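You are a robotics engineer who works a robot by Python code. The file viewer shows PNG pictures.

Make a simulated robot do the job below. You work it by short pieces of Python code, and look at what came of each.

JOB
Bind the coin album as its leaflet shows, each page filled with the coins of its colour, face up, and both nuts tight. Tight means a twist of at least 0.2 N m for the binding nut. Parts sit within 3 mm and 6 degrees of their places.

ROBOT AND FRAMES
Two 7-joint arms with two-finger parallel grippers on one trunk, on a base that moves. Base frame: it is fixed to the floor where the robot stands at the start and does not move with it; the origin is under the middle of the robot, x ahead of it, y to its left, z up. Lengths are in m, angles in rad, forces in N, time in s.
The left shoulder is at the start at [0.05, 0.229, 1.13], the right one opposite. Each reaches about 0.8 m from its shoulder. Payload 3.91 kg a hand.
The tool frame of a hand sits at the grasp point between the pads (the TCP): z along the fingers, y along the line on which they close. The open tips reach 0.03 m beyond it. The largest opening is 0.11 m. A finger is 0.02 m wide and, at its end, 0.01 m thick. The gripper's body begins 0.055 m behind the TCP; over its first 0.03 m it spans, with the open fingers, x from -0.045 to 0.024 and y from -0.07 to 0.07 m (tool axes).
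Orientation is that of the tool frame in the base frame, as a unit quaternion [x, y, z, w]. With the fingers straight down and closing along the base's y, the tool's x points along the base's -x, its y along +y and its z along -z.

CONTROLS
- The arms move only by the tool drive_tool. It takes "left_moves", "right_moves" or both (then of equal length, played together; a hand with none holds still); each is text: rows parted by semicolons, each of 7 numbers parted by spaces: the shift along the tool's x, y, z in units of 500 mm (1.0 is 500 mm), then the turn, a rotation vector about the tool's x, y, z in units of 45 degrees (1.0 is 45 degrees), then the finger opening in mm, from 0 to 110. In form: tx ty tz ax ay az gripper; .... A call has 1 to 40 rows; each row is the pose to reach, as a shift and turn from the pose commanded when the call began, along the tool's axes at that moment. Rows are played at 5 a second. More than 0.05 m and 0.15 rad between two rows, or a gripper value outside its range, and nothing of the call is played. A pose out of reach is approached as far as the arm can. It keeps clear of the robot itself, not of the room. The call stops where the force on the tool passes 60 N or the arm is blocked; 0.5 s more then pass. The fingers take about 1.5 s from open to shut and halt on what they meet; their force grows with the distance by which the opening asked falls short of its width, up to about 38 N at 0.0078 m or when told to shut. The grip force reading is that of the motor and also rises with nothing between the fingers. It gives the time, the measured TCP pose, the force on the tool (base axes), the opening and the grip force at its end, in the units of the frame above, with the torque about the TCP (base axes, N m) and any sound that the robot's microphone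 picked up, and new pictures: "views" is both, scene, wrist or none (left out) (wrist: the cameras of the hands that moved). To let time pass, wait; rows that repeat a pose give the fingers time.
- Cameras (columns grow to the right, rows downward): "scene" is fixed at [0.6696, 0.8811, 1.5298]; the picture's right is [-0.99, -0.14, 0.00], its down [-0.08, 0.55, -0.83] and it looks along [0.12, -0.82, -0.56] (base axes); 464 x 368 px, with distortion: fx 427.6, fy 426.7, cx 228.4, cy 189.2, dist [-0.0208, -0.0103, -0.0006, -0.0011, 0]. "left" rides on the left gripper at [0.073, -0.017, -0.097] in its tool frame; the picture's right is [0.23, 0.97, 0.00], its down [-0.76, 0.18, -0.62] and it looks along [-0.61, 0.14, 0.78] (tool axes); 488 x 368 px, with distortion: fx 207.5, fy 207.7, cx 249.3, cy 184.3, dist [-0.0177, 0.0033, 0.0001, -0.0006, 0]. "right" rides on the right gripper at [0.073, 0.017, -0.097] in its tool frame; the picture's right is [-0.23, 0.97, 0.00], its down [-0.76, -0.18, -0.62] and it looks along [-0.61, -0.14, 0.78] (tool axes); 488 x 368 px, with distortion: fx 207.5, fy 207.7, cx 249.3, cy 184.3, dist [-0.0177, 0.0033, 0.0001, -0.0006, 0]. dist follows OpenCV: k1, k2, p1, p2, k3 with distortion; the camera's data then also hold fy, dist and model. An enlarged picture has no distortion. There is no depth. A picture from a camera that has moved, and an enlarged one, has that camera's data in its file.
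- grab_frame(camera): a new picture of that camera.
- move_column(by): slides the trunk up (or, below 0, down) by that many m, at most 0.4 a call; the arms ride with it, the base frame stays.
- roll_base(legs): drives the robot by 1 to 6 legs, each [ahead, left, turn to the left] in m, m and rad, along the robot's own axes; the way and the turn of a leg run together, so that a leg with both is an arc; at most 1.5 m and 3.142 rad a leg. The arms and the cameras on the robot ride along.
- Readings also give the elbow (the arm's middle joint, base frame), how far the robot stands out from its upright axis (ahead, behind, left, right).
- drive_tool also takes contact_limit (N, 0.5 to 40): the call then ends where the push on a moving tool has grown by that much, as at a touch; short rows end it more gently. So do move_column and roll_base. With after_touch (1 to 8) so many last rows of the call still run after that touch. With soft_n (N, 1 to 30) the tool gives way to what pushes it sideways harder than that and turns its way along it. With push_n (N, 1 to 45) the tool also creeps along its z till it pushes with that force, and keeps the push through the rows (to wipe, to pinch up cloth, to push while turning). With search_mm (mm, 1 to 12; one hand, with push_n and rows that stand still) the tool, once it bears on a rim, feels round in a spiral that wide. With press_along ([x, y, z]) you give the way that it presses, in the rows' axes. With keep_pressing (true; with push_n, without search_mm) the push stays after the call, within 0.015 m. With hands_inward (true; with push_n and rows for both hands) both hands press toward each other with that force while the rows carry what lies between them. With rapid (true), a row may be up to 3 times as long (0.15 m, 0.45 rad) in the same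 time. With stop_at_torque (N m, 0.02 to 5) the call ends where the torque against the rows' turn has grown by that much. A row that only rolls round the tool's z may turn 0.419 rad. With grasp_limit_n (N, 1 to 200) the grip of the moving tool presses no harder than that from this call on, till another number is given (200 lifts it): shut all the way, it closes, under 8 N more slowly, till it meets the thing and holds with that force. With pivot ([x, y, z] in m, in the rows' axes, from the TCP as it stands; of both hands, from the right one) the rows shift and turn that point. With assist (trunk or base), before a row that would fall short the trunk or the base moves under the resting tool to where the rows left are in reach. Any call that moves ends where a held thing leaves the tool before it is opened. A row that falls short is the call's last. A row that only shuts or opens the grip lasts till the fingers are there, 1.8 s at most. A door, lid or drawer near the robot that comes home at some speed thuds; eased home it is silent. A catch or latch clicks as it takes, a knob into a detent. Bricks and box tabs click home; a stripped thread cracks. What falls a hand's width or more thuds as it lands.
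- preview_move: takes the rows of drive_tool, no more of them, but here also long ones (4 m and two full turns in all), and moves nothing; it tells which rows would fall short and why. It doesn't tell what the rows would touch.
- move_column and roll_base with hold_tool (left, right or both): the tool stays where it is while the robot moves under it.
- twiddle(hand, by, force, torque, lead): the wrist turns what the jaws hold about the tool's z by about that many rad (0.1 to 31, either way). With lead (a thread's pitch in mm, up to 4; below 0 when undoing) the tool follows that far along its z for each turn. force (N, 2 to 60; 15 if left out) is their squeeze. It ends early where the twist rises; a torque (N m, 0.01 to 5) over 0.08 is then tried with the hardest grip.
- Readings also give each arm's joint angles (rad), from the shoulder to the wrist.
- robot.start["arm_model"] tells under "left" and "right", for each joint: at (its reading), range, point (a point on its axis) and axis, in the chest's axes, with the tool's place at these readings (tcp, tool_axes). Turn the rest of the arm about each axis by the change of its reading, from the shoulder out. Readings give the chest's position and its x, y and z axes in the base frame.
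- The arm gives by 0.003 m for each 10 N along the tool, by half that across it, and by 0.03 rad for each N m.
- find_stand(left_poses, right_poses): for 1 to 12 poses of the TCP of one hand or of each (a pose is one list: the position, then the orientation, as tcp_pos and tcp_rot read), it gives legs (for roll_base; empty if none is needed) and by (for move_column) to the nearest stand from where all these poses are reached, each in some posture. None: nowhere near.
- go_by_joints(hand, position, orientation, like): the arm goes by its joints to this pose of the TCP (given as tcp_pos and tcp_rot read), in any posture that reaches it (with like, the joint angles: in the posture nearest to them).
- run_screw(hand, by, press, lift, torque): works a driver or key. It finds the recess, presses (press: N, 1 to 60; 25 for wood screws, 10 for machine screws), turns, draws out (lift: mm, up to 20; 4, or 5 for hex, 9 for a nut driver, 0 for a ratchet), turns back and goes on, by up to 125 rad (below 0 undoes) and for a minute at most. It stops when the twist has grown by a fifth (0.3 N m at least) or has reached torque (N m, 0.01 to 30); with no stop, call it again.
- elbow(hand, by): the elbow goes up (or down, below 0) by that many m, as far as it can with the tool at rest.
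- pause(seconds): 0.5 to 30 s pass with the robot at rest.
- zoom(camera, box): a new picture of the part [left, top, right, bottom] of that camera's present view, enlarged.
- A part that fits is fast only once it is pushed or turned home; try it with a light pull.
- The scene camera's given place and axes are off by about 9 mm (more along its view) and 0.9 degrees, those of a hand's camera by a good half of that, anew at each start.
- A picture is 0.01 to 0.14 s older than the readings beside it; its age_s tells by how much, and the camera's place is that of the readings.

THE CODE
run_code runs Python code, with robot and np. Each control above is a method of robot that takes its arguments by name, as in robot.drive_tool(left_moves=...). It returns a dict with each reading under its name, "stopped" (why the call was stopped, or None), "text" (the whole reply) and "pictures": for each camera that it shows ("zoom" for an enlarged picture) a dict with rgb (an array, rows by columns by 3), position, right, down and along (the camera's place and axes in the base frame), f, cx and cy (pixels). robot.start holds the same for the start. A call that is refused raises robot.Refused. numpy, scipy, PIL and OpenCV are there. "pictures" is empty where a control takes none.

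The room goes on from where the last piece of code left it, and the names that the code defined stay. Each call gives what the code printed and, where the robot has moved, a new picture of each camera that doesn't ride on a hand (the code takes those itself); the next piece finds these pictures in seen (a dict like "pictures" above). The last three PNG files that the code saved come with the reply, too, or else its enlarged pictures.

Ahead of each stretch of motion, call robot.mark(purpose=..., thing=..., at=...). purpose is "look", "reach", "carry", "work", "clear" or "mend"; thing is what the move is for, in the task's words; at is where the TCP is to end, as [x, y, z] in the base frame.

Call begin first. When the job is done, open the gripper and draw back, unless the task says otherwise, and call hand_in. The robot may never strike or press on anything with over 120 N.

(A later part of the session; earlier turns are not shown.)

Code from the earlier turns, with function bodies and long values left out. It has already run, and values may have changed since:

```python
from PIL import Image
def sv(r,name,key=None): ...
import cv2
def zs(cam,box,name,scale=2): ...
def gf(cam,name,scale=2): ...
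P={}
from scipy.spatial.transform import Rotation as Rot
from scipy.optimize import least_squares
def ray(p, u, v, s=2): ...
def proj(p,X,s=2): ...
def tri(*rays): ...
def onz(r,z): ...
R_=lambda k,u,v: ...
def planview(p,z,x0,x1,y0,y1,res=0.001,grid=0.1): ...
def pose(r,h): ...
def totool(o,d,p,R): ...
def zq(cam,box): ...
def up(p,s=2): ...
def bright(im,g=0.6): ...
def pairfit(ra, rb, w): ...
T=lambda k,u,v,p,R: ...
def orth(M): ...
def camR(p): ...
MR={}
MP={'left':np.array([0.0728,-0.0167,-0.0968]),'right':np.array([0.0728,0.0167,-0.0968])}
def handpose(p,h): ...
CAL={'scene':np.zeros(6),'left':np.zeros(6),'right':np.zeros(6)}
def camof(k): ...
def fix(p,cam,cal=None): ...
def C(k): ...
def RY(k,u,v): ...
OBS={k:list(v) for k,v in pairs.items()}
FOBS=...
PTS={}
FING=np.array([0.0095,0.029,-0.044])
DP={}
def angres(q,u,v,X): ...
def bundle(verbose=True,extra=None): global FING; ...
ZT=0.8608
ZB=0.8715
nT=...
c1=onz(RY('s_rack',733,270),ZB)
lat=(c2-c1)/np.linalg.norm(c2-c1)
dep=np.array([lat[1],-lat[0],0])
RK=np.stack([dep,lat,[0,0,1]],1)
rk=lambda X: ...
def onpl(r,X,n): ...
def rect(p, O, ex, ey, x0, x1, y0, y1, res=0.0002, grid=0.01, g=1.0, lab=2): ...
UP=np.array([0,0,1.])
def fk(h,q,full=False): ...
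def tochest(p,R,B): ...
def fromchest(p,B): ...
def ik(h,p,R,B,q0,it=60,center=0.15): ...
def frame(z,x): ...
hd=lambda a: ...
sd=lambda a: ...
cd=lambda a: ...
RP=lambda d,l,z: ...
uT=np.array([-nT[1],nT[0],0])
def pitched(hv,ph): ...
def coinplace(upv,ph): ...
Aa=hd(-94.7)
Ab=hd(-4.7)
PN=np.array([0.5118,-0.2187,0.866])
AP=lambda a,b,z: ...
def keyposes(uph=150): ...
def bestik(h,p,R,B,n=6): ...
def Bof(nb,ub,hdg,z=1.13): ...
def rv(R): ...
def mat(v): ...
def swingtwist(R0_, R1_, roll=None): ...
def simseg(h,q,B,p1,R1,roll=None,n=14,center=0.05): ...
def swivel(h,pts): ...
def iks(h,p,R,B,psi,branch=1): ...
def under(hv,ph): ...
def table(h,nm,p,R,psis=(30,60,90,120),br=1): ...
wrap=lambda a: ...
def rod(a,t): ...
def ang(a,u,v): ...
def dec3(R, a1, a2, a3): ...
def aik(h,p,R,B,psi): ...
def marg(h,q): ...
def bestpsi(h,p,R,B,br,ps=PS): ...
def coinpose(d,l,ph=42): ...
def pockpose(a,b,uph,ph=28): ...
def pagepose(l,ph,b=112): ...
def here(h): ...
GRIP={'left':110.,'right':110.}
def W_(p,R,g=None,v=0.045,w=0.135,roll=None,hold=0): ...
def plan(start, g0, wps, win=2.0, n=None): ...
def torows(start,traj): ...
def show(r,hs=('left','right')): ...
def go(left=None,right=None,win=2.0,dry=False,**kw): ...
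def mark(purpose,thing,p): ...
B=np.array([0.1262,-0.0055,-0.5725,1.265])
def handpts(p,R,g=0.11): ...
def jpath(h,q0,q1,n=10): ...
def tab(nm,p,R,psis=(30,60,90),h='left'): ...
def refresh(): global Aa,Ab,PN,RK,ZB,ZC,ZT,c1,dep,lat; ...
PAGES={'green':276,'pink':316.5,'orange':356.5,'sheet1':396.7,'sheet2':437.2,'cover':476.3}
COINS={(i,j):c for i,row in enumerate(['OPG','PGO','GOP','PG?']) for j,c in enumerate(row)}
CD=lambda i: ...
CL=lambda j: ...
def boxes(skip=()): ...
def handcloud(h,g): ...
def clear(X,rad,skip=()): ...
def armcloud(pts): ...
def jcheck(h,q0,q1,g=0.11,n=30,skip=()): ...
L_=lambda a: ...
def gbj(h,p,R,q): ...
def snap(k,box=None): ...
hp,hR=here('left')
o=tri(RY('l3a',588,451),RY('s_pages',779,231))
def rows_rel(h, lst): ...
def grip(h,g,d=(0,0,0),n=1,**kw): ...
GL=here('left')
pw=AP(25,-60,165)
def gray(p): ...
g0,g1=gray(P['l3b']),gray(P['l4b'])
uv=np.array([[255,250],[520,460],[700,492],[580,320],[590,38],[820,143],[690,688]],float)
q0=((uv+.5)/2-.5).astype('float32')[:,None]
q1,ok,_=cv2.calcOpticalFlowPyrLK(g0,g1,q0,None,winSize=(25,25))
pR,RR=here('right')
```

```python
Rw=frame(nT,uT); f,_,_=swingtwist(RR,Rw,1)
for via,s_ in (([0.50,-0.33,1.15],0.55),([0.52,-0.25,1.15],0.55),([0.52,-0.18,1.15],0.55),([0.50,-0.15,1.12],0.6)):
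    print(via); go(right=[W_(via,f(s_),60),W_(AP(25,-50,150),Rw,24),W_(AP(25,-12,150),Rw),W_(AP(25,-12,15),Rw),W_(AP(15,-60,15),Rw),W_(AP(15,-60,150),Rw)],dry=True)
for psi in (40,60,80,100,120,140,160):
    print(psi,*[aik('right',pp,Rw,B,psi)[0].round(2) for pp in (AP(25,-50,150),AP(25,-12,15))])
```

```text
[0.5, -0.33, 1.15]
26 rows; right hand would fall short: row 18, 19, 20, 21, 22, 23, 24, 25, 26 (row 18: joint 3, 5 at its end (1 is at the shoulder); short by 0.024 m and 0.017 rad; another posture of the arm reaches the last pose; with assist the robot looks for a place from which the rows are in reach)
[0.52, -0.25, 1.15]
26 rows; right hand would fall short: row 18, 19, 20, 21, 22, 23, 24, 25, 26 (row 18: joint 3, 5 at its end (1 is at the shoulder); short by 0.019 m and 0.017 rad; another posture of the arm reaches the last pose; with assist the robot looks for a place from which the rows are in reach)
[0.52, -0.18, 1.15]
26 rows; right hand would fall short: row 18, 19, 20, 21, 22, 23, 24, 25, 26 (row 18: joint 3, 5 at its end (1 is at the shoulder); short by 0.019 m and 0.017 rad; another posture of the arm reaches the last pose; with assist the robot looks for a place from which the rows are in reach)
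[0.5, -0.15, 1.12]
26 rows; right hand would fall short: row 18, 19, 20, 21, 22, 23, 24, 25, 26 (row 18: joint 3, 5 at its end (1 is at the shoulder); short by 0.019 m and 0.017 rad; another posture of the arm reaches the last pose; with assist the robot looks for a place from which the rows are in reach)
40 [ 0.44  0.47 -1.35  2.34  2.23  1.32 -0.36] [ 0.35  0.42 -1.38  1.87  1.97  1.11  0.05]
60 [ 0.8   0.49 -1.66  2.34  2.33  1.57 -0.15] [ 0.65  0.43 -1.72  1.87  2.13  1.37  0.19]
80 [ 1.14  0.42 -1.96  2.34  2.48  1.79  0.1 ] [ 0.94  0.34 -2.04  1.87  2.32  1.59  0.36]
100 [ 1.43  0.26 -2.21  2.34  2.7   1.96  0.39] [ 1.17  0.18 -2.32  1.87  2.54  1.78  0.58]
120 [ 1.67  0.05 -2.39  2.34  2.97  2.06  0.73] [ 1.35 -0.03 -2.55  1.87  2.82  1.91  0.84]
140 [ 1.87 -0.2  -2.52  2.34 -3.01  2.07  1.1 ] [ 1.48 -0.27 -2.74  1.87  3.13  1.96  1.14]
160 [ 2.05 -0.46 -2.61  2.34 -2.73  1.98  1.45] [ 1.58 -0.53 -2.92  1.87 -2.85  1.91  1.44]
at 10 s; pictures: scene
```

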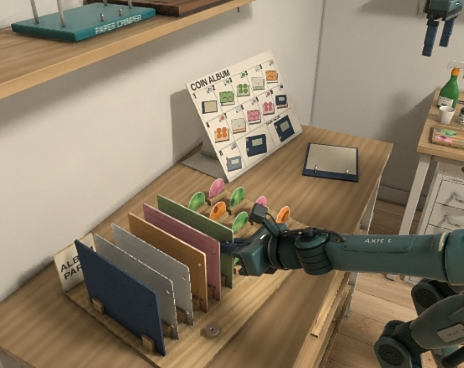

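```python
pw=AP(25,-62,150); qR=aik('right',pw,Rw,B,50)[0]
mark('reach','green page',pw)
try:
    r=gbj('right',pw,Rw,qR); print(r['right_elbow'])
except robot.Refused as e: print('refused',e)
snap('r2'); up(P['r2']).save('a.png')
```

```text
t 15.8 stopped None chest z 1.1803
  right [0.4178, -0.2233, 1.0125] F [-0.6, -0.3, -0.3] T [-0.02, 0.03, -0.01] w 0.1099 gf 0.0 q [1.215, 0.389, -2.054, 2.377, -0.635, -1.869, -2.988]
  miss mm [ 0.3 -0.4  1. ] deg [-0.2   0.03  0.23] like [ 0.61  0.51 -1.53  2.38  2.25  1.48 -0.25]
[0.2172, -0.4577, 1.0693]
at 16 s; pictures: scene, a.png
```

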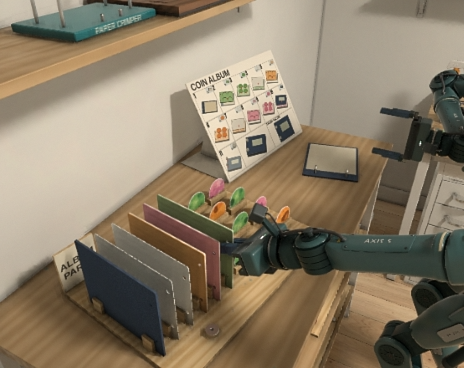

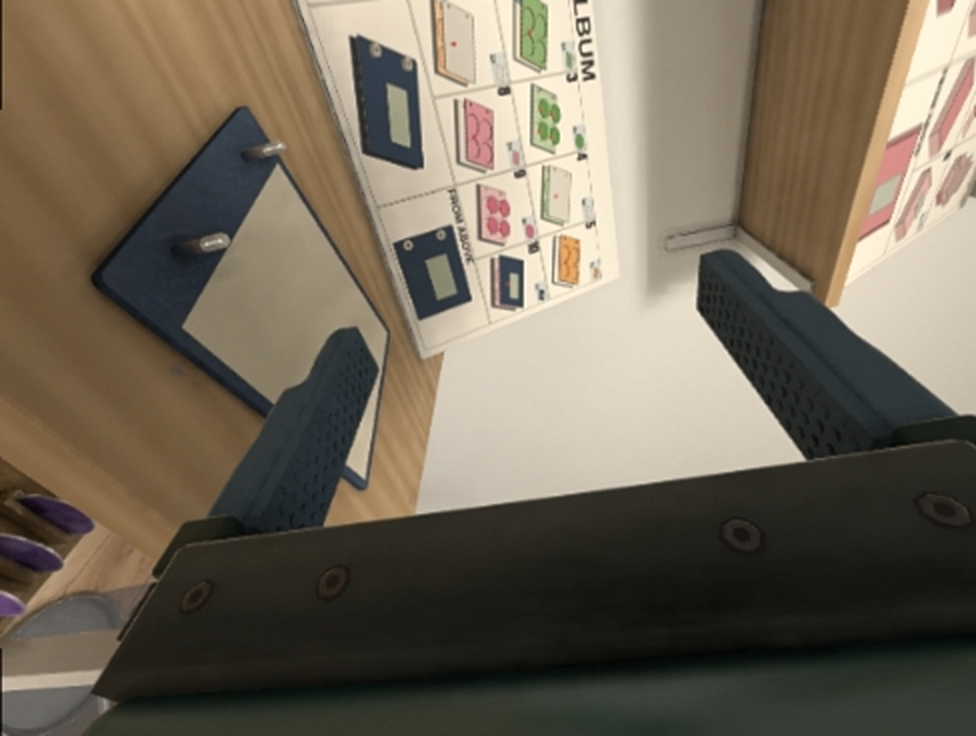

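```python
go(right=[W_(AP(25,-12,150),Rw,24),W_(AP(25,-12,12),Rw),W_(AP(15,-60,12),Rw),W_(AP(15,-60,150),Rw)],dry=True)
for rl in (-6,6): go(right=[W_(AP(25,-12,150),Rw,24),W_(AP(25,-12,12),Rw@mat([np.radians(5),0,np.radians(rl)]))],dry=True)
snap('r2a',[35,45,205,190]); snap('r2b',[75,60,160,135]); snap('r2c',[160,0,320,185])
up(P['r2a']).save('a.png'); up(P['r2b']).save('b.png'); up(P['r2c']).save('c.png')
```

```text
16 rows; every row is in reach
12 rows; every row is in reach
12 rows; every row is in reach
at 16 s; pictures: scene, a.png, b.png, c.png
```

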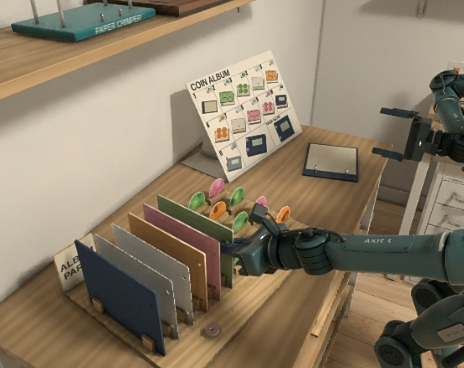

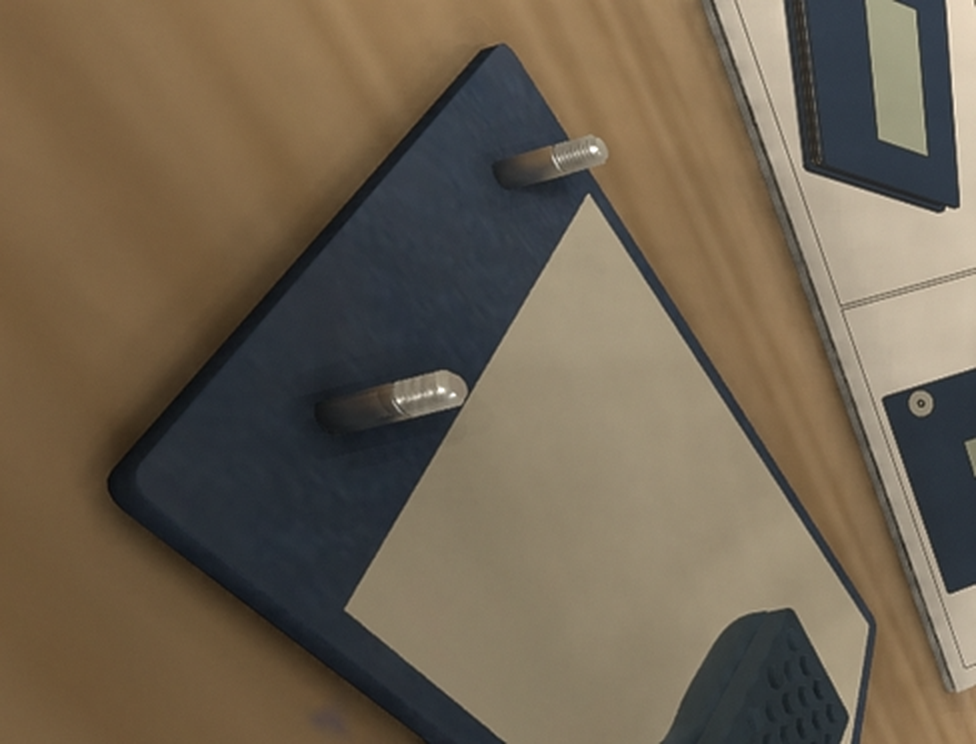

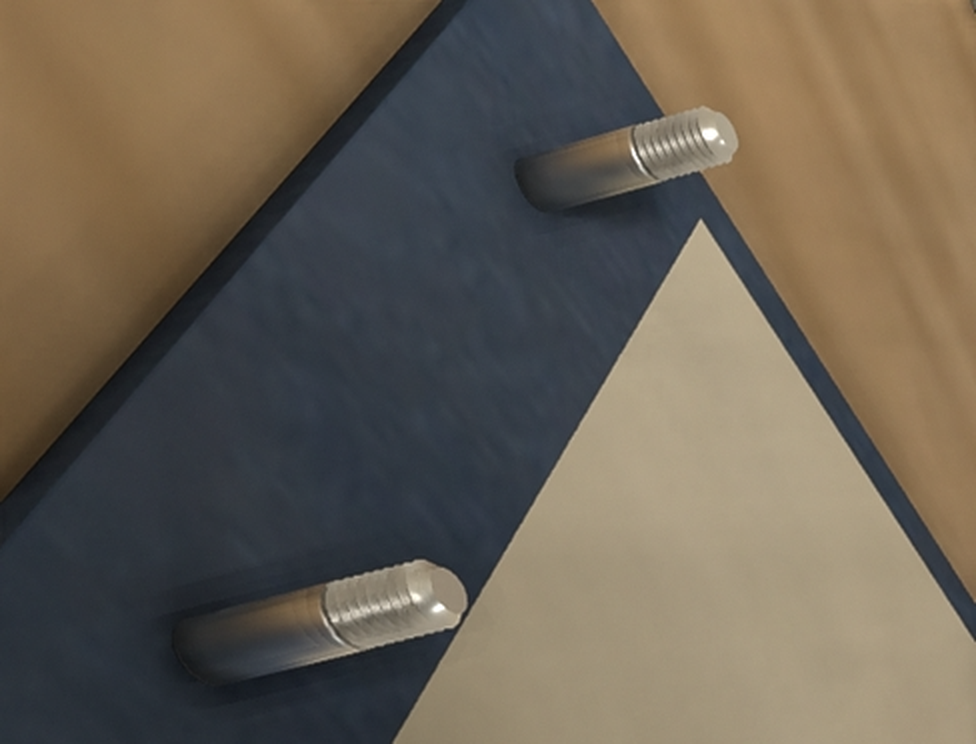

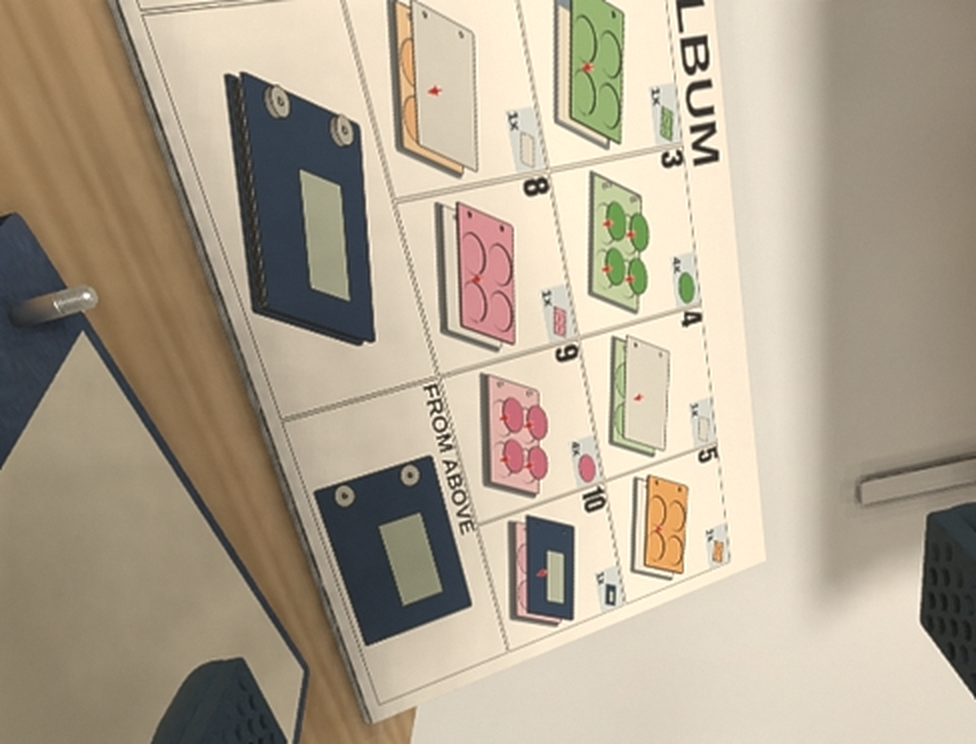

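```python
OBS['paper_near_post'].append(('r2a',344,609)); OBS['paper_far_post'].append(('r2b',701,219)); OBS['paper_far_out'].append(('r2a',867,626))
OBS['spot'].append(('r2a',326,719,5))
OBS['post_near_top']=[('r2b',451,596),('r1a',621,217,2.5),('r_cover',731,365,2.5),('s_cover',662,481,2.5)]
OBS['post_far_top']=[('r2b',728,137),('r_cover',786,595,2.5),('s_cover',298,438,2.5)]
s=bundle(); refresh()
def sideview(k,X,w=0.012,z0=-0.004,z1=0.034,res=0.00005,grid=0.002,g=0.7):
    p=C(k); v=X-p['position']; v[2]=0; v/=np.linalg.norm(v); ex=np.cross(v,UP)
    return rect(p,np.r_[X[:2],ZC],ex,UP,-w,w,z0,z1,res,grid,g)
Image.fromarray(np.hstack([sideview('r2b',PTS['post_near_top']),sideview('r2b',PTS['post_far_top']),sideview('s_cover',PTS['post_near_top'])])).save('a.png')
```

```text
scene [-3.5141  4.6821 -4.1137] [ 0.1333 -1.2462 -0.433 ]
left [-1.8381 -0.7004  3.8985] [ 0.2414  0.4523 -0.1772]
right [-7.8138 -1.3261  7.2123] [ 0.327  -0.1733  0.1304]
fing [  9.4548  26.7382 -46.4162] cost 20.9333332857315 177
paper_near_post [ 0.4807 -0.2345  0.8637] [0.2, 0.4, 0.1, 0.6, 0.4]
paper_far_post [ 0.6285 -0.2459  0.8643] [0.4, 0.6, 1.0, 0.6]
paper_near_out [ 0.4674 -0.4025  0.8637] [0.7, 0.5, 1.2]
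post_near_top [ 0.5107 -0.219   0.8894] [0.6, 1.2, 0.7, 0.5]
post_far_top [ 0.6011 -0.2263  0.8894] [0.4, 0.3, 0.1]
spot [ 0.465  -0.2438  0.8589] [0.3, 0.6, 0.7]
spot2 [0.5297 0.0061 0.8593] [0.5, 0.5]
spot3 [0.592  0.0613 0.8693] [1.0, 0.9, 0.5, 0.5]
nut1 [0.7004 0.2068 0.881 ] [0.2, 0.4, 0.2, 0.4]
nut2 [0.7897 0.3901 0.8804] [0.4, 0.4, 0.5]
spot4 [0.7362 0.2437 0.8689] [0.3, 0.3, 0.1, 0.5]
spot5 [0.7485 0.2109 0.869 ] [0.4, 0.3, 0.6, 0.5]
greenbot [0.7706 0.2734 0.8703] [0.5, 0.5]
pinkbot [0.7898 0.3088 0.8698] [0.5, 0.5]
orangebot [0.8093 0.3439 0.8696] [0.2, 0.2]
paper_far_out [ 0.6155 -0.4147  0.8636] [0.8, 0.6, 0.9, 0.5]
spot6 [0.6424 0.102  0.8697] [0.1, 0.1]
ghole_lo [0.7806 0.2692 0.8988] [0.1, 0.1]
s2hole [0.8576 0.4112 0.9906] [0.4, 0.4]
s1hole [0.8388 0.3755 0.9897] [0.3, 0.3]
leafbase [ 1.0122 -0.2238  0.8636] [0.3, 0.3]
spot7 [0.7465 0.2562 0.869 ] [0.2, 0.1, 0.2]
ZB 0.8692564221851613 ZT 0.8590902091350869 ZC 0.8638361716472158 c1 [0.5754 0.0627 0.8693] dep -28.333075327296175 Ab -4.675462483118717 0.09065792398394684
at 16 s; pictures: a.png
```

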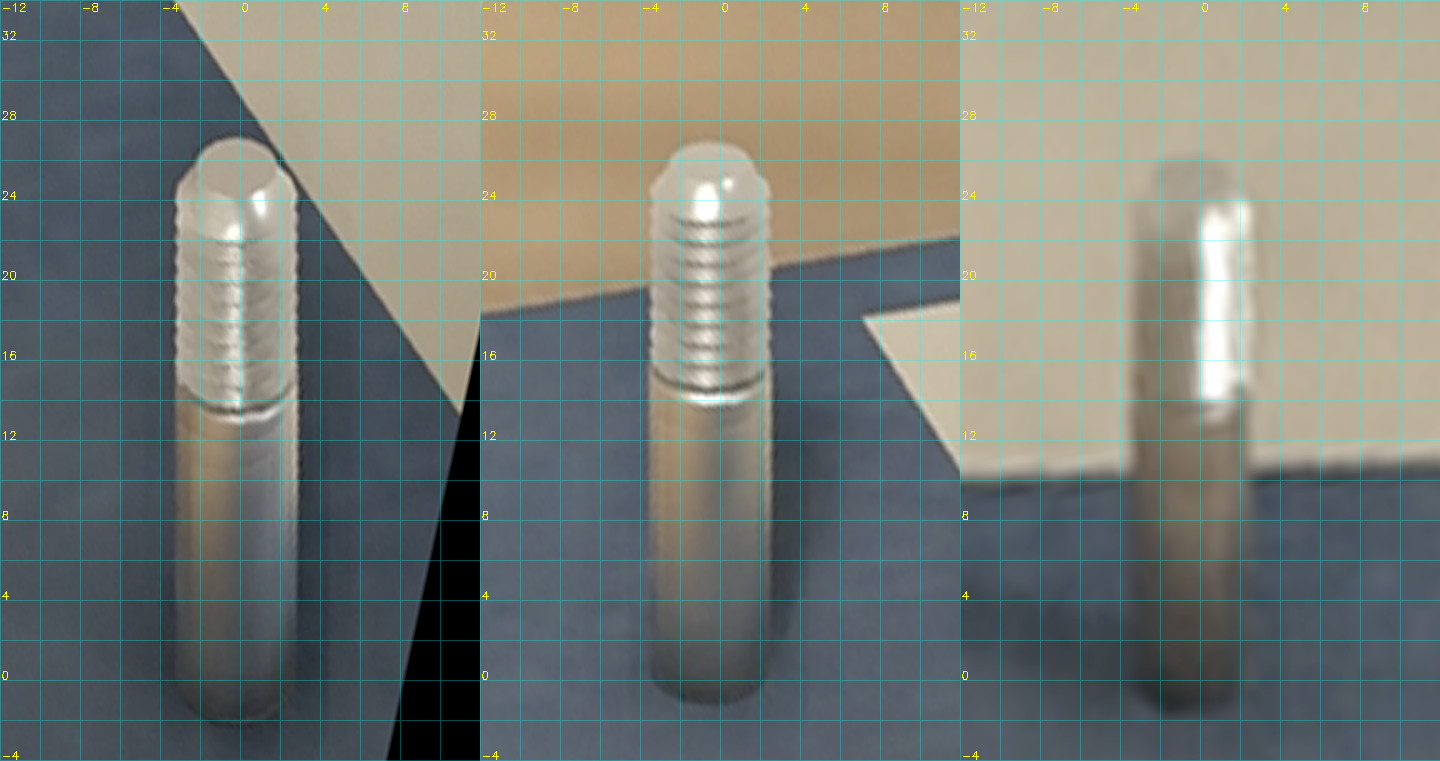

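```python
from scipy.sparse import lil_matrix
stopid=lambda k:(camof(k),)+tuple(np.round(P[k]['position'],4))+tuple(np.round(P[k]['along'],4))
def Cn(k): return fix(P[k],camof(k))      # mount correction only
def C(k):
    q=Cn(k); d=DP.get(stopid(k))
    return q if d is None else fix(q,None,d)
SP=np.array([.0008]*3+[.002]*3)
def bundle(verbose=True):
    global FING
    cams=['scene','left','right']
    names=[k for k in OBS if len(OBS[k])>=2]
    X0=[PTS[k] if k in PTS else tri(*[RY(*a[:3]) for a in OBS[k]])[0] for k in names]
    def nr(k,u,v):
        o,d=ray(P[k],u,v); return camR(P[k]).T@d
    ob=[(i,a[0],nr(*a[:3]),(a[3] if len(a)>3 else 1.5)) for i,k in enumerate(names) for a in OBS[k]]
    stops=sorted({stopid(k) for _,k,_,_ in ob if camof(k)!='scene'}); ns=len(stops)
    si=np.array([stops.index(stopid(k)) if camof(k)!='scene' else ns for _,k,_,_ in ob])
    fo=[(a,nr(*a[:3])) for a in FOBS]
    pos=np.array([P[k]['position'] for _,k,_,_ in ob]); Rc=np.array([camR(P[k]) for _,k,_,_ in ob]); ci=np.array([cams.index(camof(k)) for _,k,_,_ in ob])
    Bv=np.array([b for _,_,b,_ in ob]); pi=np.array([i for i,_,_,_ in ob]); sg=np.array([s/(2*P[k]['f']) for _,k,_,s in ob])
    def f(x):
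        cal=x[:18].reshape(3,6); fg=x[18:21]; dp=np.vstack([x[21:21+6*ns].reshape(-1,6),np.zeros(6)]); X=x[21+6*ns:].reshape(-1,3)
        dR=Rot.from_rotvec(cal[:,3:]).as_matrix(); dS=Rot.from_rotvec(dp[:,3:]).as_matrix()
        w=np.einsum('nji,nj->ni',Rc,X[pi]-pos)-cal[ci,:3]; w=np.einsum('nji,nj->ni',dR[ci],w)-dp[si,:3]; w=np.einsum('nji,nj->ni',dS[si],w)
        res=[((w[:,:2]/w[:,2:]-Bv[:,:2]/Bv[:,2:])*Bv[:,2:]/sg[:,None]).ravel()]
        for a,b in fo:
            h=camof(a[0]); c=cams.index(h)
            w=dR[c].T@(MR[h].T@(np.array([a[3]*fg[0],a[4],fg[1] if a[5]=='tip' else fg[2]])-MP[h])-cal[c,:3])
            res.append((w[:2]/w[2]-b[:2]/b[2])*b[2]/(0.002 if a[5]=='tip' else 0.006))
        res.append((cal/np.array([[.009,.009,.018,.016,.016,.016],[.005,.005,.01,.009,.009,.009],[.005,.005,.01,.009,.009,.009]])).ravel())
        res.append((fg-np.array([0.0095,0.0295,-0.044]))/np.array([0.001,0.001,0.01])); res.append((dp[:-1]/SP).ravel())
        D=dict(zip(names,X))
        for grp in FLAT:
            z=np.array([D[k][2] for k in grp if k in D]); res.append((z-z.mean())/0.0002)
        return np.concatenate(res)
    x0=np.concatenate([CAL['scene'],CAL['left'],CAL['right'],FING,np.ravel([DP.get(s,np.zeros(6)) for s in stops]),np.ravel(X0)])
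    s=least_squares(f,x0,x_scale=0.001,loss='soft_l1',f_scale=2)
    for i,c in enumerate(cams): CAL[c]=s.x[6*i:6*i+6]
    FING=s.x[18:21]
    for i,k in enumerate(stops): DP[k]=s.x[21+6*i:27+6*i]
    for k,X in zip(names,s.x[21+6*ns:].reshape(-1,3)): PTS[k]=X
    for c in CAL: print(c,CAL[c][:3]*1000,np.degrees(CAL[c][3:]))
    print('fing',FING*1000,'cost',s.cost,len(s.fun))
    if verbose:
        for k in stops: print(k[:4],(DP[k][:3]*1000).round(1),np.degrees(DP[k][3:]).round(2))
        for k in names: print(k,PTS[k],tri(*[RY(*a[:3]) for a in OBS[k]])[1])
FLAT=[['paper_near_post','paper_far_post','paper_near_out','paper_far_out'],['spot3','spot4','spot5','spot6','spot7'],['spot','spot2'],['post_near_top','post_far_top'],['nut1','nut2']]
OBS['leafbase'].append(('l3b',586,35))
bundle(); refresh()
for k,uv in [('s_grip',(624,341)),('s_grip',(440,745)),('r_cover',(560,22)),('r_cover',(970,63)),('r_cover',(560,14)),('r2',(0,400)),('r2',(160,535))]:
    X=onz(RY(k,*uv),ZT); print(k,round((X-PN)@nT*1000,1))
print('leaflet',tri(RY('r2c',765,558),RY('s_grip',147,-3)),onz(RY('r2c',370,720),ZT),onz(RY('s_shelf',786,640),ZT))
```

```text
scene [-6.1371  4.6767 -5.2923] [ 0.1046 -1.1754 -0.4179]
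left [-1.8137 -1.8738  4.9002] [ 0.0758  0.4141 -0.0563]
right [-7.7917 -2.4421  8.3283] [ 0.1728 -0.1552 -0.0198]
fing [  9.4601  28.0324 -45.0299] cost 16.009239049193827 236
('left', np.float64(0.3791), np.float64(0.2467), np.float64(1.223)) [0.1 0.  0.1] [ 0.    0.04 -0.01]
('left', np.float64(0.5799), np.float64(-0.0026), np.float64(1.2225)) [-0.5  0.3 -0.4] [-0.04 -0.04 -0.04]
('left', np.float64(0.6499), np.float64(0.3579), np.float64(1.2028)) [ 0.1 -0.4 -0. ] [ 0.05 -0.01 -0.  ]
('left', np.float64(0.7315), np.float64(0.315), np.float64(1.0909)) [0.2 0.2 0. ] [-0.04  0.03  0.05]
('right', np.float64(0.2541), np.float64(-0.1146), np.float64(1.2964)) [-0.1 -0.4 -0.1] [ 0.07 -0.01  0.02]
('right', np.float64(0.2773), np.float64(-0.2394), np.float64(1.2963)) [0.2 0.4 0.1] [-0.06  0.04  0.02]
('right', np.float64(0.3503), np.float64(-0.1239), np.float64(1.0285)) [-0.8 -0.2 -0.5] [ 0.05 -0.06 -0.08]
paper_near_post [ 0.4811 -0.2346  0.863 ] [0.1, 0.2, 0.2, 0.1, 0.0]
paper_far_post [ 0.6292 -0.2463  0.8631] [0.1, 0.1, 0.3, 0.2]
paper_near_out [ 0.4678 -0.4026  0.863 ] [0.2, 0.1, 0.2]
post_near_top [ 0.5113 -0.2191  0.8884] [0.3, 0.6, 0.2, 0.3]
post_far_top [ 0.6015 -0.2263  0.8884] [0.3, 0.6, 0.4]
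spot [ 0.4655 -0.2441  0.8579] [0.3, 0.4, 0.6]
spot2 [0.5299 0.0058 0.8578] [0.0, 0.0]
spot3 [0.5928 0.0611 0.8674] [0.4, 0.1, 0.2, 0.2]
nut1 [0.7018 0.2063 0.8792] [0.2, 0.5, 0.1, 0.3]
nut2 [0.7915 0.3903 0.8792] [0.3, 0.2, 0.1]
spot4 [0.7376 0.2433 0.8674] [0.3, 0.2, 0.1, 0.2]
spot5 [0.75   0.2105 0.8674] [0.4, 0.3, 0.6, 0.2]
greenbot [0.7722 0.2734 0.8691] [0.4, 0.4]
pinkbot [0.7915 0.3089 0.8687] [0.4, 0.4]
orangebot [0.8111 0.3442 0.8685] [0.2, 0.2]
paper_far_out [ 0.6159 -0.4149  0.863 ] [0.2, 0.2, 0.2, 0.3]
spot6 [0.6435 0.1013 0.8674] [0.1, 0.1]
ghole_lo [0.7823 0.2688 0.8972] [0.1, 0.1]
s2hole [0.86   0.4108 0.9891] [0.1, 0.1]
s1hole [0.8411 0.375  0.9882] [0.1, 0.1]
leafbase [ 1.0146 -0.2272  0.8606] [0.6, 0.2, 0.7]
spot7 [0.748  0.2556 0.8674] [0.2, 0.1, 0.2]
ZB 0.8674169558362683 ZT 0.8578483908900043 ZC 0.8630314162007957 c1 [0.5762 0.0617 0.8674] dep -28.4035164237235 Ab -4.596491732049666 0.09049809979278778
s_grip -85.0
s_grip -83.2
r_cover -85.5
r_cover -84.2
r_cover -87.8
r2 -87.0
r2 -90.4
leaflet (array([ 0.7555, -0.5436,  1.1121]), [7.5, 7.5]) [ 0.6544 -0.5128  0.8578] [ 0.849  -0.1423  0.8578]
at 16 s; pictures: none, as the robot has not moved
```

```python
NE=PN@nT-0.088
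def boxes(skip=()):
    lf=np.stack([hd(-28)*cd(24)-UP*sd(24),hd(62),UP*cd(24)+hd(-28)*sd(24)],1)
    bx=[('table',np.stack([nT,uT,UP],1),np.zeros(3),[NE,-0.34,ZT-0.03],[1.05,0.9,ZT]),
        ('shelf',np.stack([nT,uT,UP],1),np.zeros(3),[0.75,-0.4,1.32],[1.05,0.9,1.6]),
        ('board',RK,c1,[0,0,-0.01],[0.32,0.53,0]),
        ('leaflet',lf,np.array([0.847,-0.142,ZT]),[0,-0.42,0],[0.03,0,0.30])]
    for k,l in PAGES.items(): bx.append((k,RK,c1,[0.069,l/1000-0.003,0],[0.275,l/1000+0.003,0.16]))
    for (i,j) in COINS: bx.append(((i,j),RK,c1,[CD(i)/1000-0.002,CL(j)/1000-0.031,0],[CD(i)/1000+0.002,CL(j)/1000+0.031,0.062]))
    return [b for b in bx if b[0] not in skip]
AP=lambda a,b,z:PN+Aa*(a-11.5)/1000+Ab*(b-30.5)/1000+UP*z/1000
def comp(A,B_): return A[0]+A[1]@B_[0],A[1]@B_[1]
def inv(A): return -A[1].T@A[0],A[1].T
RA=lambda: np.stack([Aa,Ab,UP],1)
PGC=np.array([[a,b,0] for a in np.linspace(0,0.2,9) for b in np.linspace(0,0.153,7)])
def tcheck(h,TR,held=None,cloud=PGC,skip=()):
    bh=min((clear(p+handcloud(h,g/1000)@R.T,0,skip)+(i,) for i,(p,R,g) in enumerate(TR)),key=lambda t:t[0])
    bw=min((clear(np.array([p-R[:,2]*s for s in(0.14,0.19)]),0.05,skip)+(i,) for i,(p,R,g) in enumerate(TR)),key=lambda t:t[0])
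    print(h,'hand',bh,'wrist',bw)
    if held is not None:
        out=[]
        for p,R,g in TR:
            o,M=comp((p,R),held); out.append(clear(o+cloud@M.T,0,skip))
        print('  held',[(round(d*1000),n_) for d,n_ in out])
# commanded poses, tracked from now on
CMD={'right':(pw.copy(),Rw.copy())}
a=here('left'); CMD['left']=((a[0]+hp-lat*0.0008)/2,orth(a[1]+hR))
USE_CMD=True
def go(left=None,right=None,win=2.0,dry=False,**kw):
    W={h:w for h,w in(('left',left),('right',right)) if w}; S={h:CMD[h] for h in W}
    N=max(len(plan(S[h],GRIP[h],W[h],win)) for h in W)
    TR={h:plan(S[h],GRIP[h],W[h],win,N) for h in W}
    assert N<=40,N
    args={h+'_moves':torows(S[h],TR[h]) for h in W}
    if dry:
        r=robot.preview_move(**args); print(N,'rows;',r['text']); return TR
    r=robot.drive_tool(**args,**kw); show(r,list(W))
    for h in W:
        GRIP[h]=TR[h][-1][2]; p,R=here(h)
        print('  %s rows %d, miss mm'%(h,N),((p-W[h][-1]['p'])*1000).round(1),'deg',np.degrees(rv(R@W[h][-1]['R'].T)).round(2))
        short=r['stopped'] or np.linalg.norm(p-W[h][-1]['p'])>0.005
        CMD[h]=(p,R) if short else (W[h][-1]['p'],W[h][-1]['R'])
        if short: print('  CMD reset to measured')
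    return r
def grip(h,g,d=(0,0,0),n=1,**kw):
    p,R=CMD[h]; q=p+np.array(d); r=robot.drive_tool(**{h+'_moves':torows((p,R),[(q,R,g)]*n)},**kw); GRIP[h]=g; CMD[h]=(q,R); show(r,[h]); return r
Rrack=lambda: np.stack([dep,UP,-lat],1)
pg_rack=(RP(71.5,rk(CMD['left'][0])[1],0.5),Rrack())
PinL=comp(inv(CMD['left']),pg_rack); print('tcp in page',inv(PinL)[0]*1000)
HZ=150
pg_h=(AP(0,0,HZ),RA()); Lh=comp(pg_h,inv(PinL))
del PAGES['green']
p0,R0_=CMD['left']; f,_,_=swingtwist(R0_,Lh[1])
wps=[W_(p0+UP*0.04,R0_,v=0.018),W_(p0+UP*0.10-dep*0.015,R0_),W_((p0+Lh[0])/2*[1,1,0]+UP*1.085-nT*0.01,f(0.5)),W_(Lh[0]+UP*0.01+Ab*0.012,f(0.97)),W_(*Lh,v=0.015)]
TR=go(left=wps,dry=True); tcheck('left',TR['left'],PinL)
rc=CMD['right'][0]+handcloud('right',0.11)@CMD['right'][1].T
print([round(float(np.min(np.linalg.norm((comp((p,R),PinL)[0]+PGC@comp((p,R),PinL)[1].T)[:,None]-rc[None],axis=2)))*1000) for p,R,g in TR['left']])
```

```text
tcp in page [  1.6507 115.4026  -0.    ]
21 rows; every row is in reach
left hand (0.02, 'pink', 0) wrist (0.055, (1, 0), 20)
  held [(5, 'board'), (18, 'board'), (36, 'pink'), (38, 'pink'), (35, (2, 2)), (39, (2, 2)), (42, (2, 1)), (46, (2, 0)), (51, (2, 0)), (60, (0, 0)), (79, (0, 0)), (108, (0, 0)), (132, (0, 0)), (128, 'leaflet'), (123, 'leaflet'), (119, 'leaflet'), (117, 'leaflet'), (116, 'leaflet'), (121, 'leaflet'), (127, 'leaflet'), (130, 'leaflet')]
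[555, 555, 554, 551, 531, 492, 448, 405, 364, 324, 287, 248, 208, 171, 140, 114, 91, 75, 66, 63, 62]
at 16 s; pictures: scene
```

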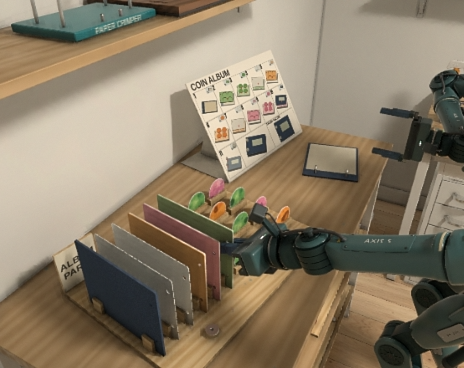

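```python
mark('carry','green page',Lh[0])
r=go(left=wps,right=[W_(AP(10,-56,HZ),Rw,30)])
print(r['left_elbow'],r['right_elbow'])
snap('r3'); snap('l5'); snap('s5',[270,80,464,230])
up(P['r3']).save('a.png'); up(P['l5']).save('b.png'); up(P['s5']).save('c.png')
```

```text
t 20.7 stopped None chest z 1.1824
  left [0.6156, -0.1879, 1.032] F [0.3, -0.5, -1.0] T [0.01, -0.02, 0.0] w 0.0036 gf 38.1 q [-1.169, 2.548, 0.419, 1.607, 1.075, 1.051, -1.114]
  right [0.4247, -0.2099, 1.0129] F [-0.5, 0.2, -0.7] T [-0.02, -0.01, -0.02] w 0.0345 gf 0.0 q [1.197, 0.335, -2.032, 2.347, -0.621, -1.895, -3.007]
  NOTE ['left hand out of reach, approached as far as the arm can: row 19 (row 19: joint 1, 2 at its end (1 is at the shoulder); short by 0.026 m and 0.105 rad)', "left joints allow a turn about the tool's z of: [1.745, -4.014]", "right joints allow a turn about the tool's z of: [4.887, -0.175]"]
  left rows 21, miss mm [20.2 29.4 18. ] deg [ 0.5  -6.64  7.35]
  CMD reset to measured
  right rows 21, miss mm [-1.  -0.6 -0.2] deg [-0.29 -0.15 -0.1 ]
[0.5913, 0.1687, 1.2652] [0.2309, -0.4484, 1.0657]
at 21 s; pictures: scene, a.png, b.png, c.png
```

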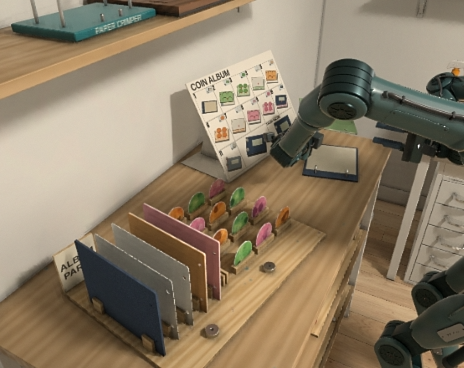

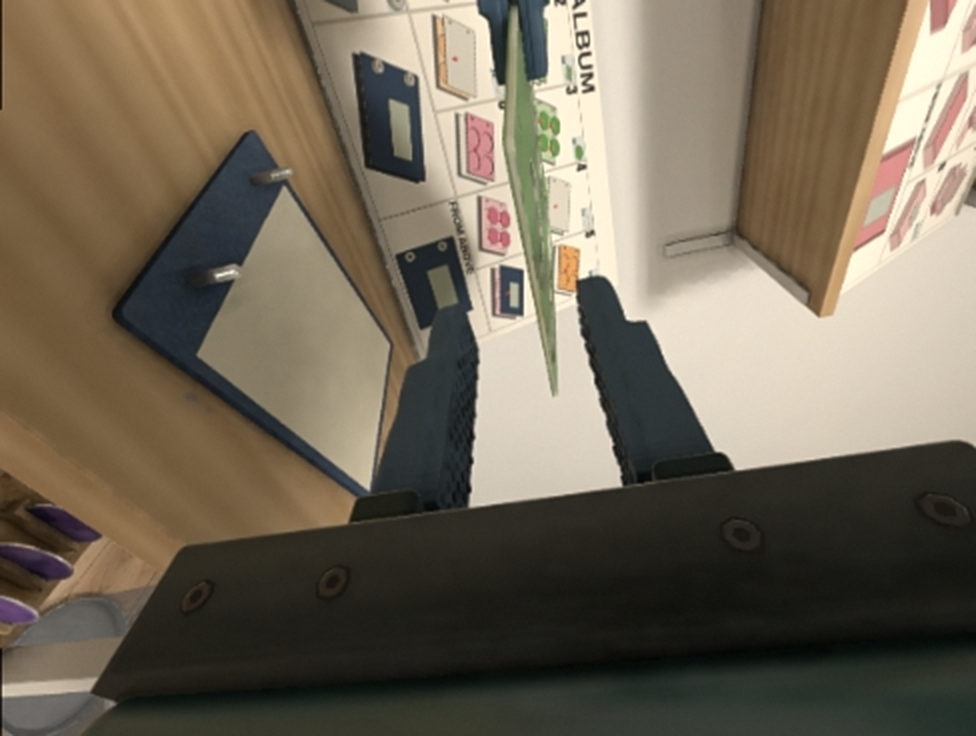

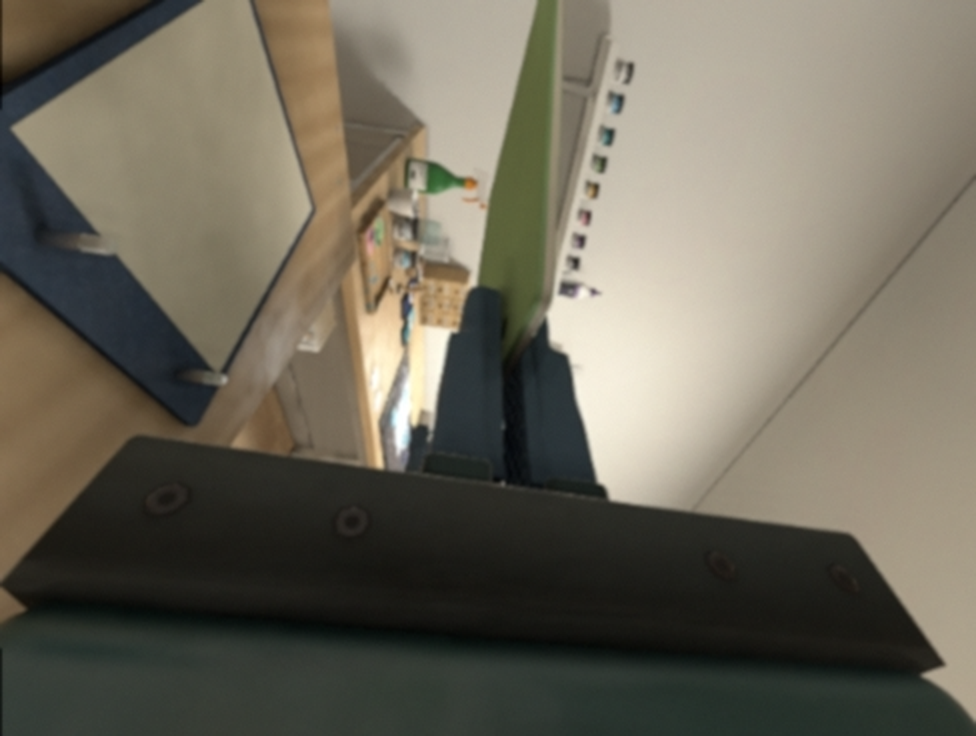

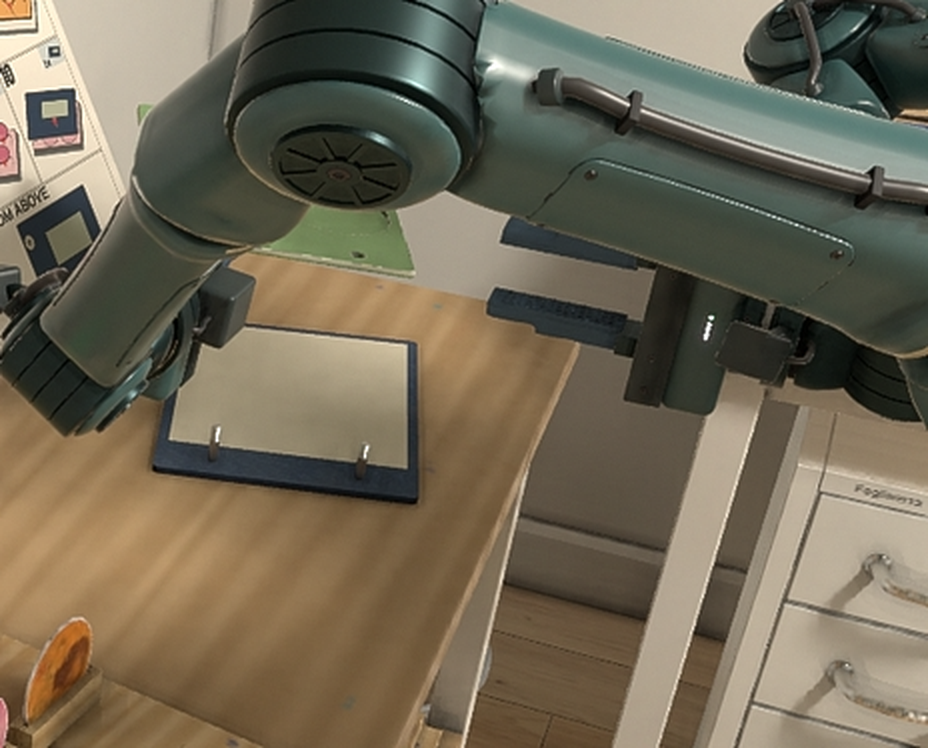

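```python
def handR_on_page(a,b): 
    Rp=RA().T@Rw; return np.array([a,b,0])/1000,Rp
Lnow=here('left'); pg=comp(Lnow,PinL); print('page origin',pg[0],'tilt',np.degrees(rv(RA().T@pg[1])))
for ab in ((10,-50),(20,-13)):
    p,R=comp(pg,handR_on_page(*ab))
    for psi in (70,80,90,100): print(ab,psi,aik('right',p,R,B,psi)[1].round(2))
print(np.degrees(swivel('right',fk('right',np.array(r['right_joint angles']),True)[2])),np.degrees(swivel('left',fk('left',np.array(r['left_joint angles']),True)[2])))
snap('r3a',[200,0,340,210]); up(P['r3a']).save('a.png')
def overlay(k,polys,name=None,s=2,g=1.0,cam=None):
    im=np.array(bright(up(P[k],s),g)); q=cam or C(k)
    for X,col in polys:
        uv=proj(q,X,s)
        for a,b in zip(uv[:-1],uv[1:]):
            if np.abs(np.r_[a,b]).max()<4000: cv2.line(im,tuple(np.round(a*16).astype(int)),tuple(np.round(b*16).astype(int)),col,1,cv2.LINE_AA,4)
    if name: Image.fromarray(im).save(name)
    return im
def circ(c,r,n=40): t=np.linspace(0,2*np.pi,n+1); return np.array(c)+r*np.stack([np.cos(t),np.sin(t),0*t],1)
def rrect(a0,a1,b0,b1,r,z):
    out=[]
    for (ca,cb,t0) in((a1-r,b1-r,0),(a0+r,b1-r,90),(a0+r,b0+r,180),(a1-r,b0+r,270)):
        out+=[[ca+r*cd(t0+t),cb+r*sd(t0+t),z] for t in np.linspace(0,90,6)]
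    return np.array(out+[out[0]])
def xf(T,X): return T[0]+np.array(X)@T[1].T
def pagepolys(T,th=3.6,A=198,Bh=152,pock=True):
    z=th/2000; L=[rrect(0,A/1000,0,Bh/1000,0.005,z),rrect(0,A/1000,0,Bh/1000,0.005,-z),circ([0.0115,0.0305,z],0.004),circ([0.0115,0.121,z],0.004)]
    if pock: L+=[circ([a,b,z],0.0328) for a in(0.072,0.149) for b in(0.038,0.1135)]
    return [(xf(T,X),(255,0,0) if i!=1 else (0,0,255)) for i,X in enumerate(L)]
overlay('r3a',pagepolys(pg,pock=False),'b.png')
```

```text
page origin [ 0.5023 -0.1905  1.0177] tilt [6.5741 1.0344 7.355 ]
(10, -50) 70 [ 0.95  0.46 -1.81  2.25 -0.87 -1.49 -3.08]
(10, -50) 80 [ 1.11  0.41 -1.95  2.25 -0.8  -1.61 -2.97]
(10, -50) 90 [ 1.26  0.34 -2.09  2.25 -0.72 -1.72 -2.86]
(10, -50) 100 [ 1.39  0.26 -2.21  2.25 -0.62 -1.82 -2.73]
(20, -13) 70 [ 0.95  0.44 -1.71  2.16 -0.8  -1.39 -3.08]
(20, -13) 80 [ 1.11  0.4  -1.86  2.16 -0.74 -1.5  -2.96]
(20, -13) 90 [ 1.26  0.35 -2.01  2.16 -0.66 -1.6  -2.85]
(20, -13) 100 [ 1.4   0.28 -2.14  2.16 -0.57 -1.69 -2.72]
83.03845059675281 142.91685921559286
at 21 s; pictures: a.png, b.png
```

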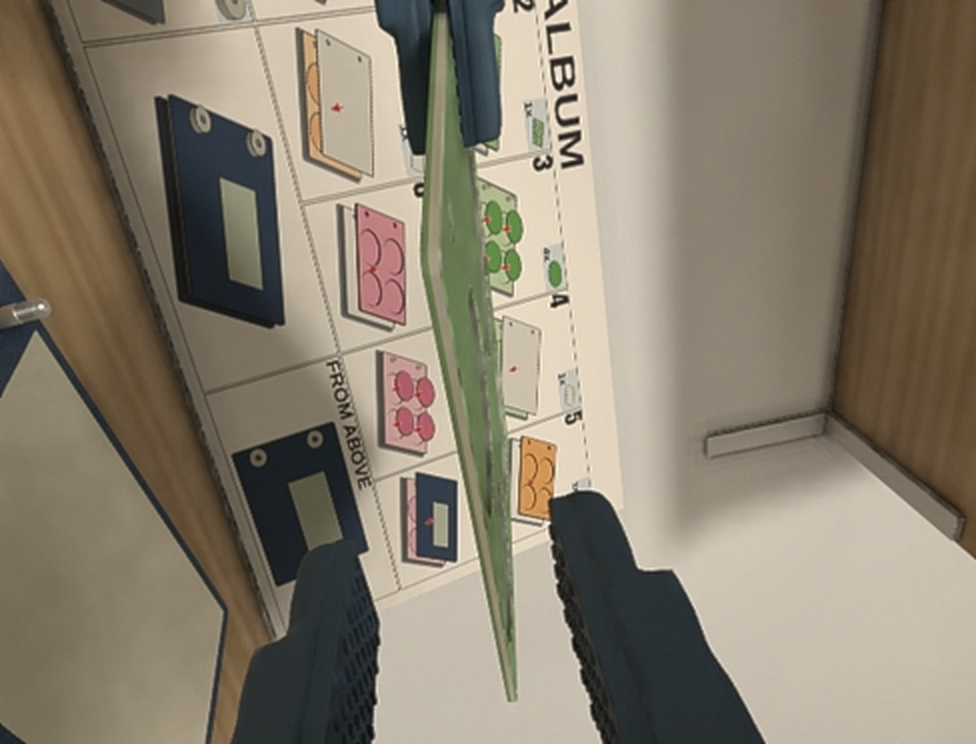

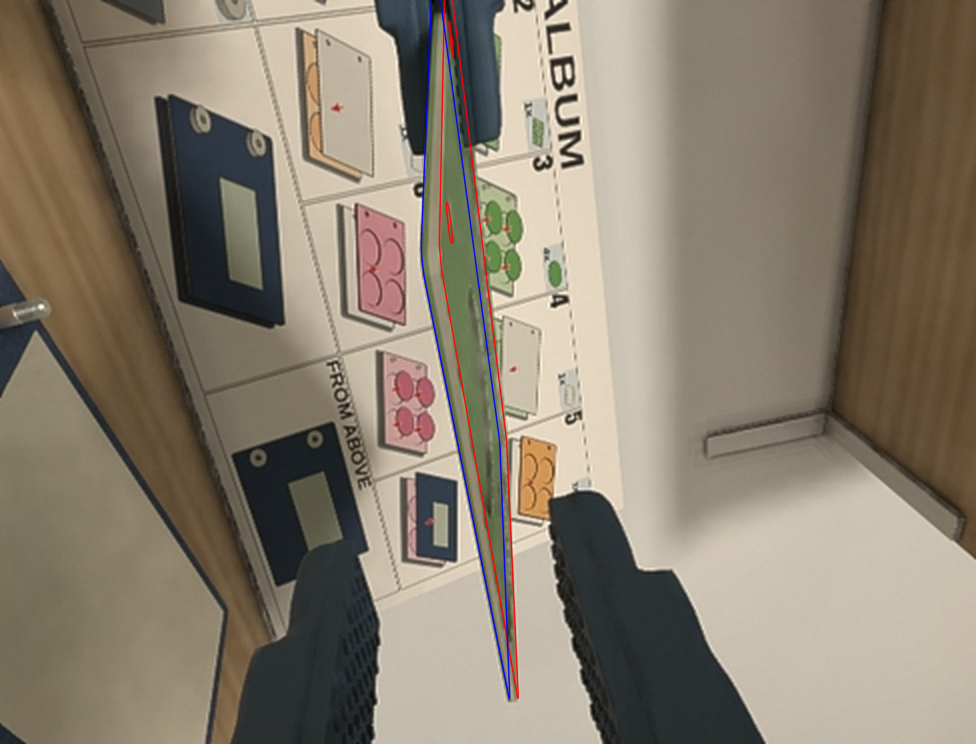

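```python
pre=comp(pg,handR_on_page(13,-42)); gr=comp(pg,handR_on_page(20,-13))
mark('reach','green page',gr[0])
wps=[W_(*pre,26),W_(*gr,24,v=0.015)]
go(right=wps,dry=True)
r=go(right=wps)
snap('r4a',[200,0,340,210])
pg2=comp(here('left'),PinL)
overlay('r4a',pagepolys(pg2,pock=False),'b.png',g=0.7); bright(up(P['r4a']),0.7).save('a.png')
print(comp(inv(pg2),here('right'))[0]*1000)
```

```text
6 rows; every row is in reach
t 22.2 stopped None chest z 1.1825
  right [0.491, -0.2114, 1.0149] F [-0.6, -0.4, 0.0] T [-0.03, 0.0, -0.02] w 0.0247 gf 0.1 q [1.267, 0.344, -2.016, 2.15, -0.663, -1.607, -2.831]
  NOTE ["right joints allow a turn about the tool's z of: [5.411, -0.873]"]
  right rows 6, miss mm [-0.9 -0.9  0.9] deg [ 0.3  -0.16 -0.11]
[ 21.025 -14.014   1.385]
at 22 s; pictures: scene, b.png, a.png
```

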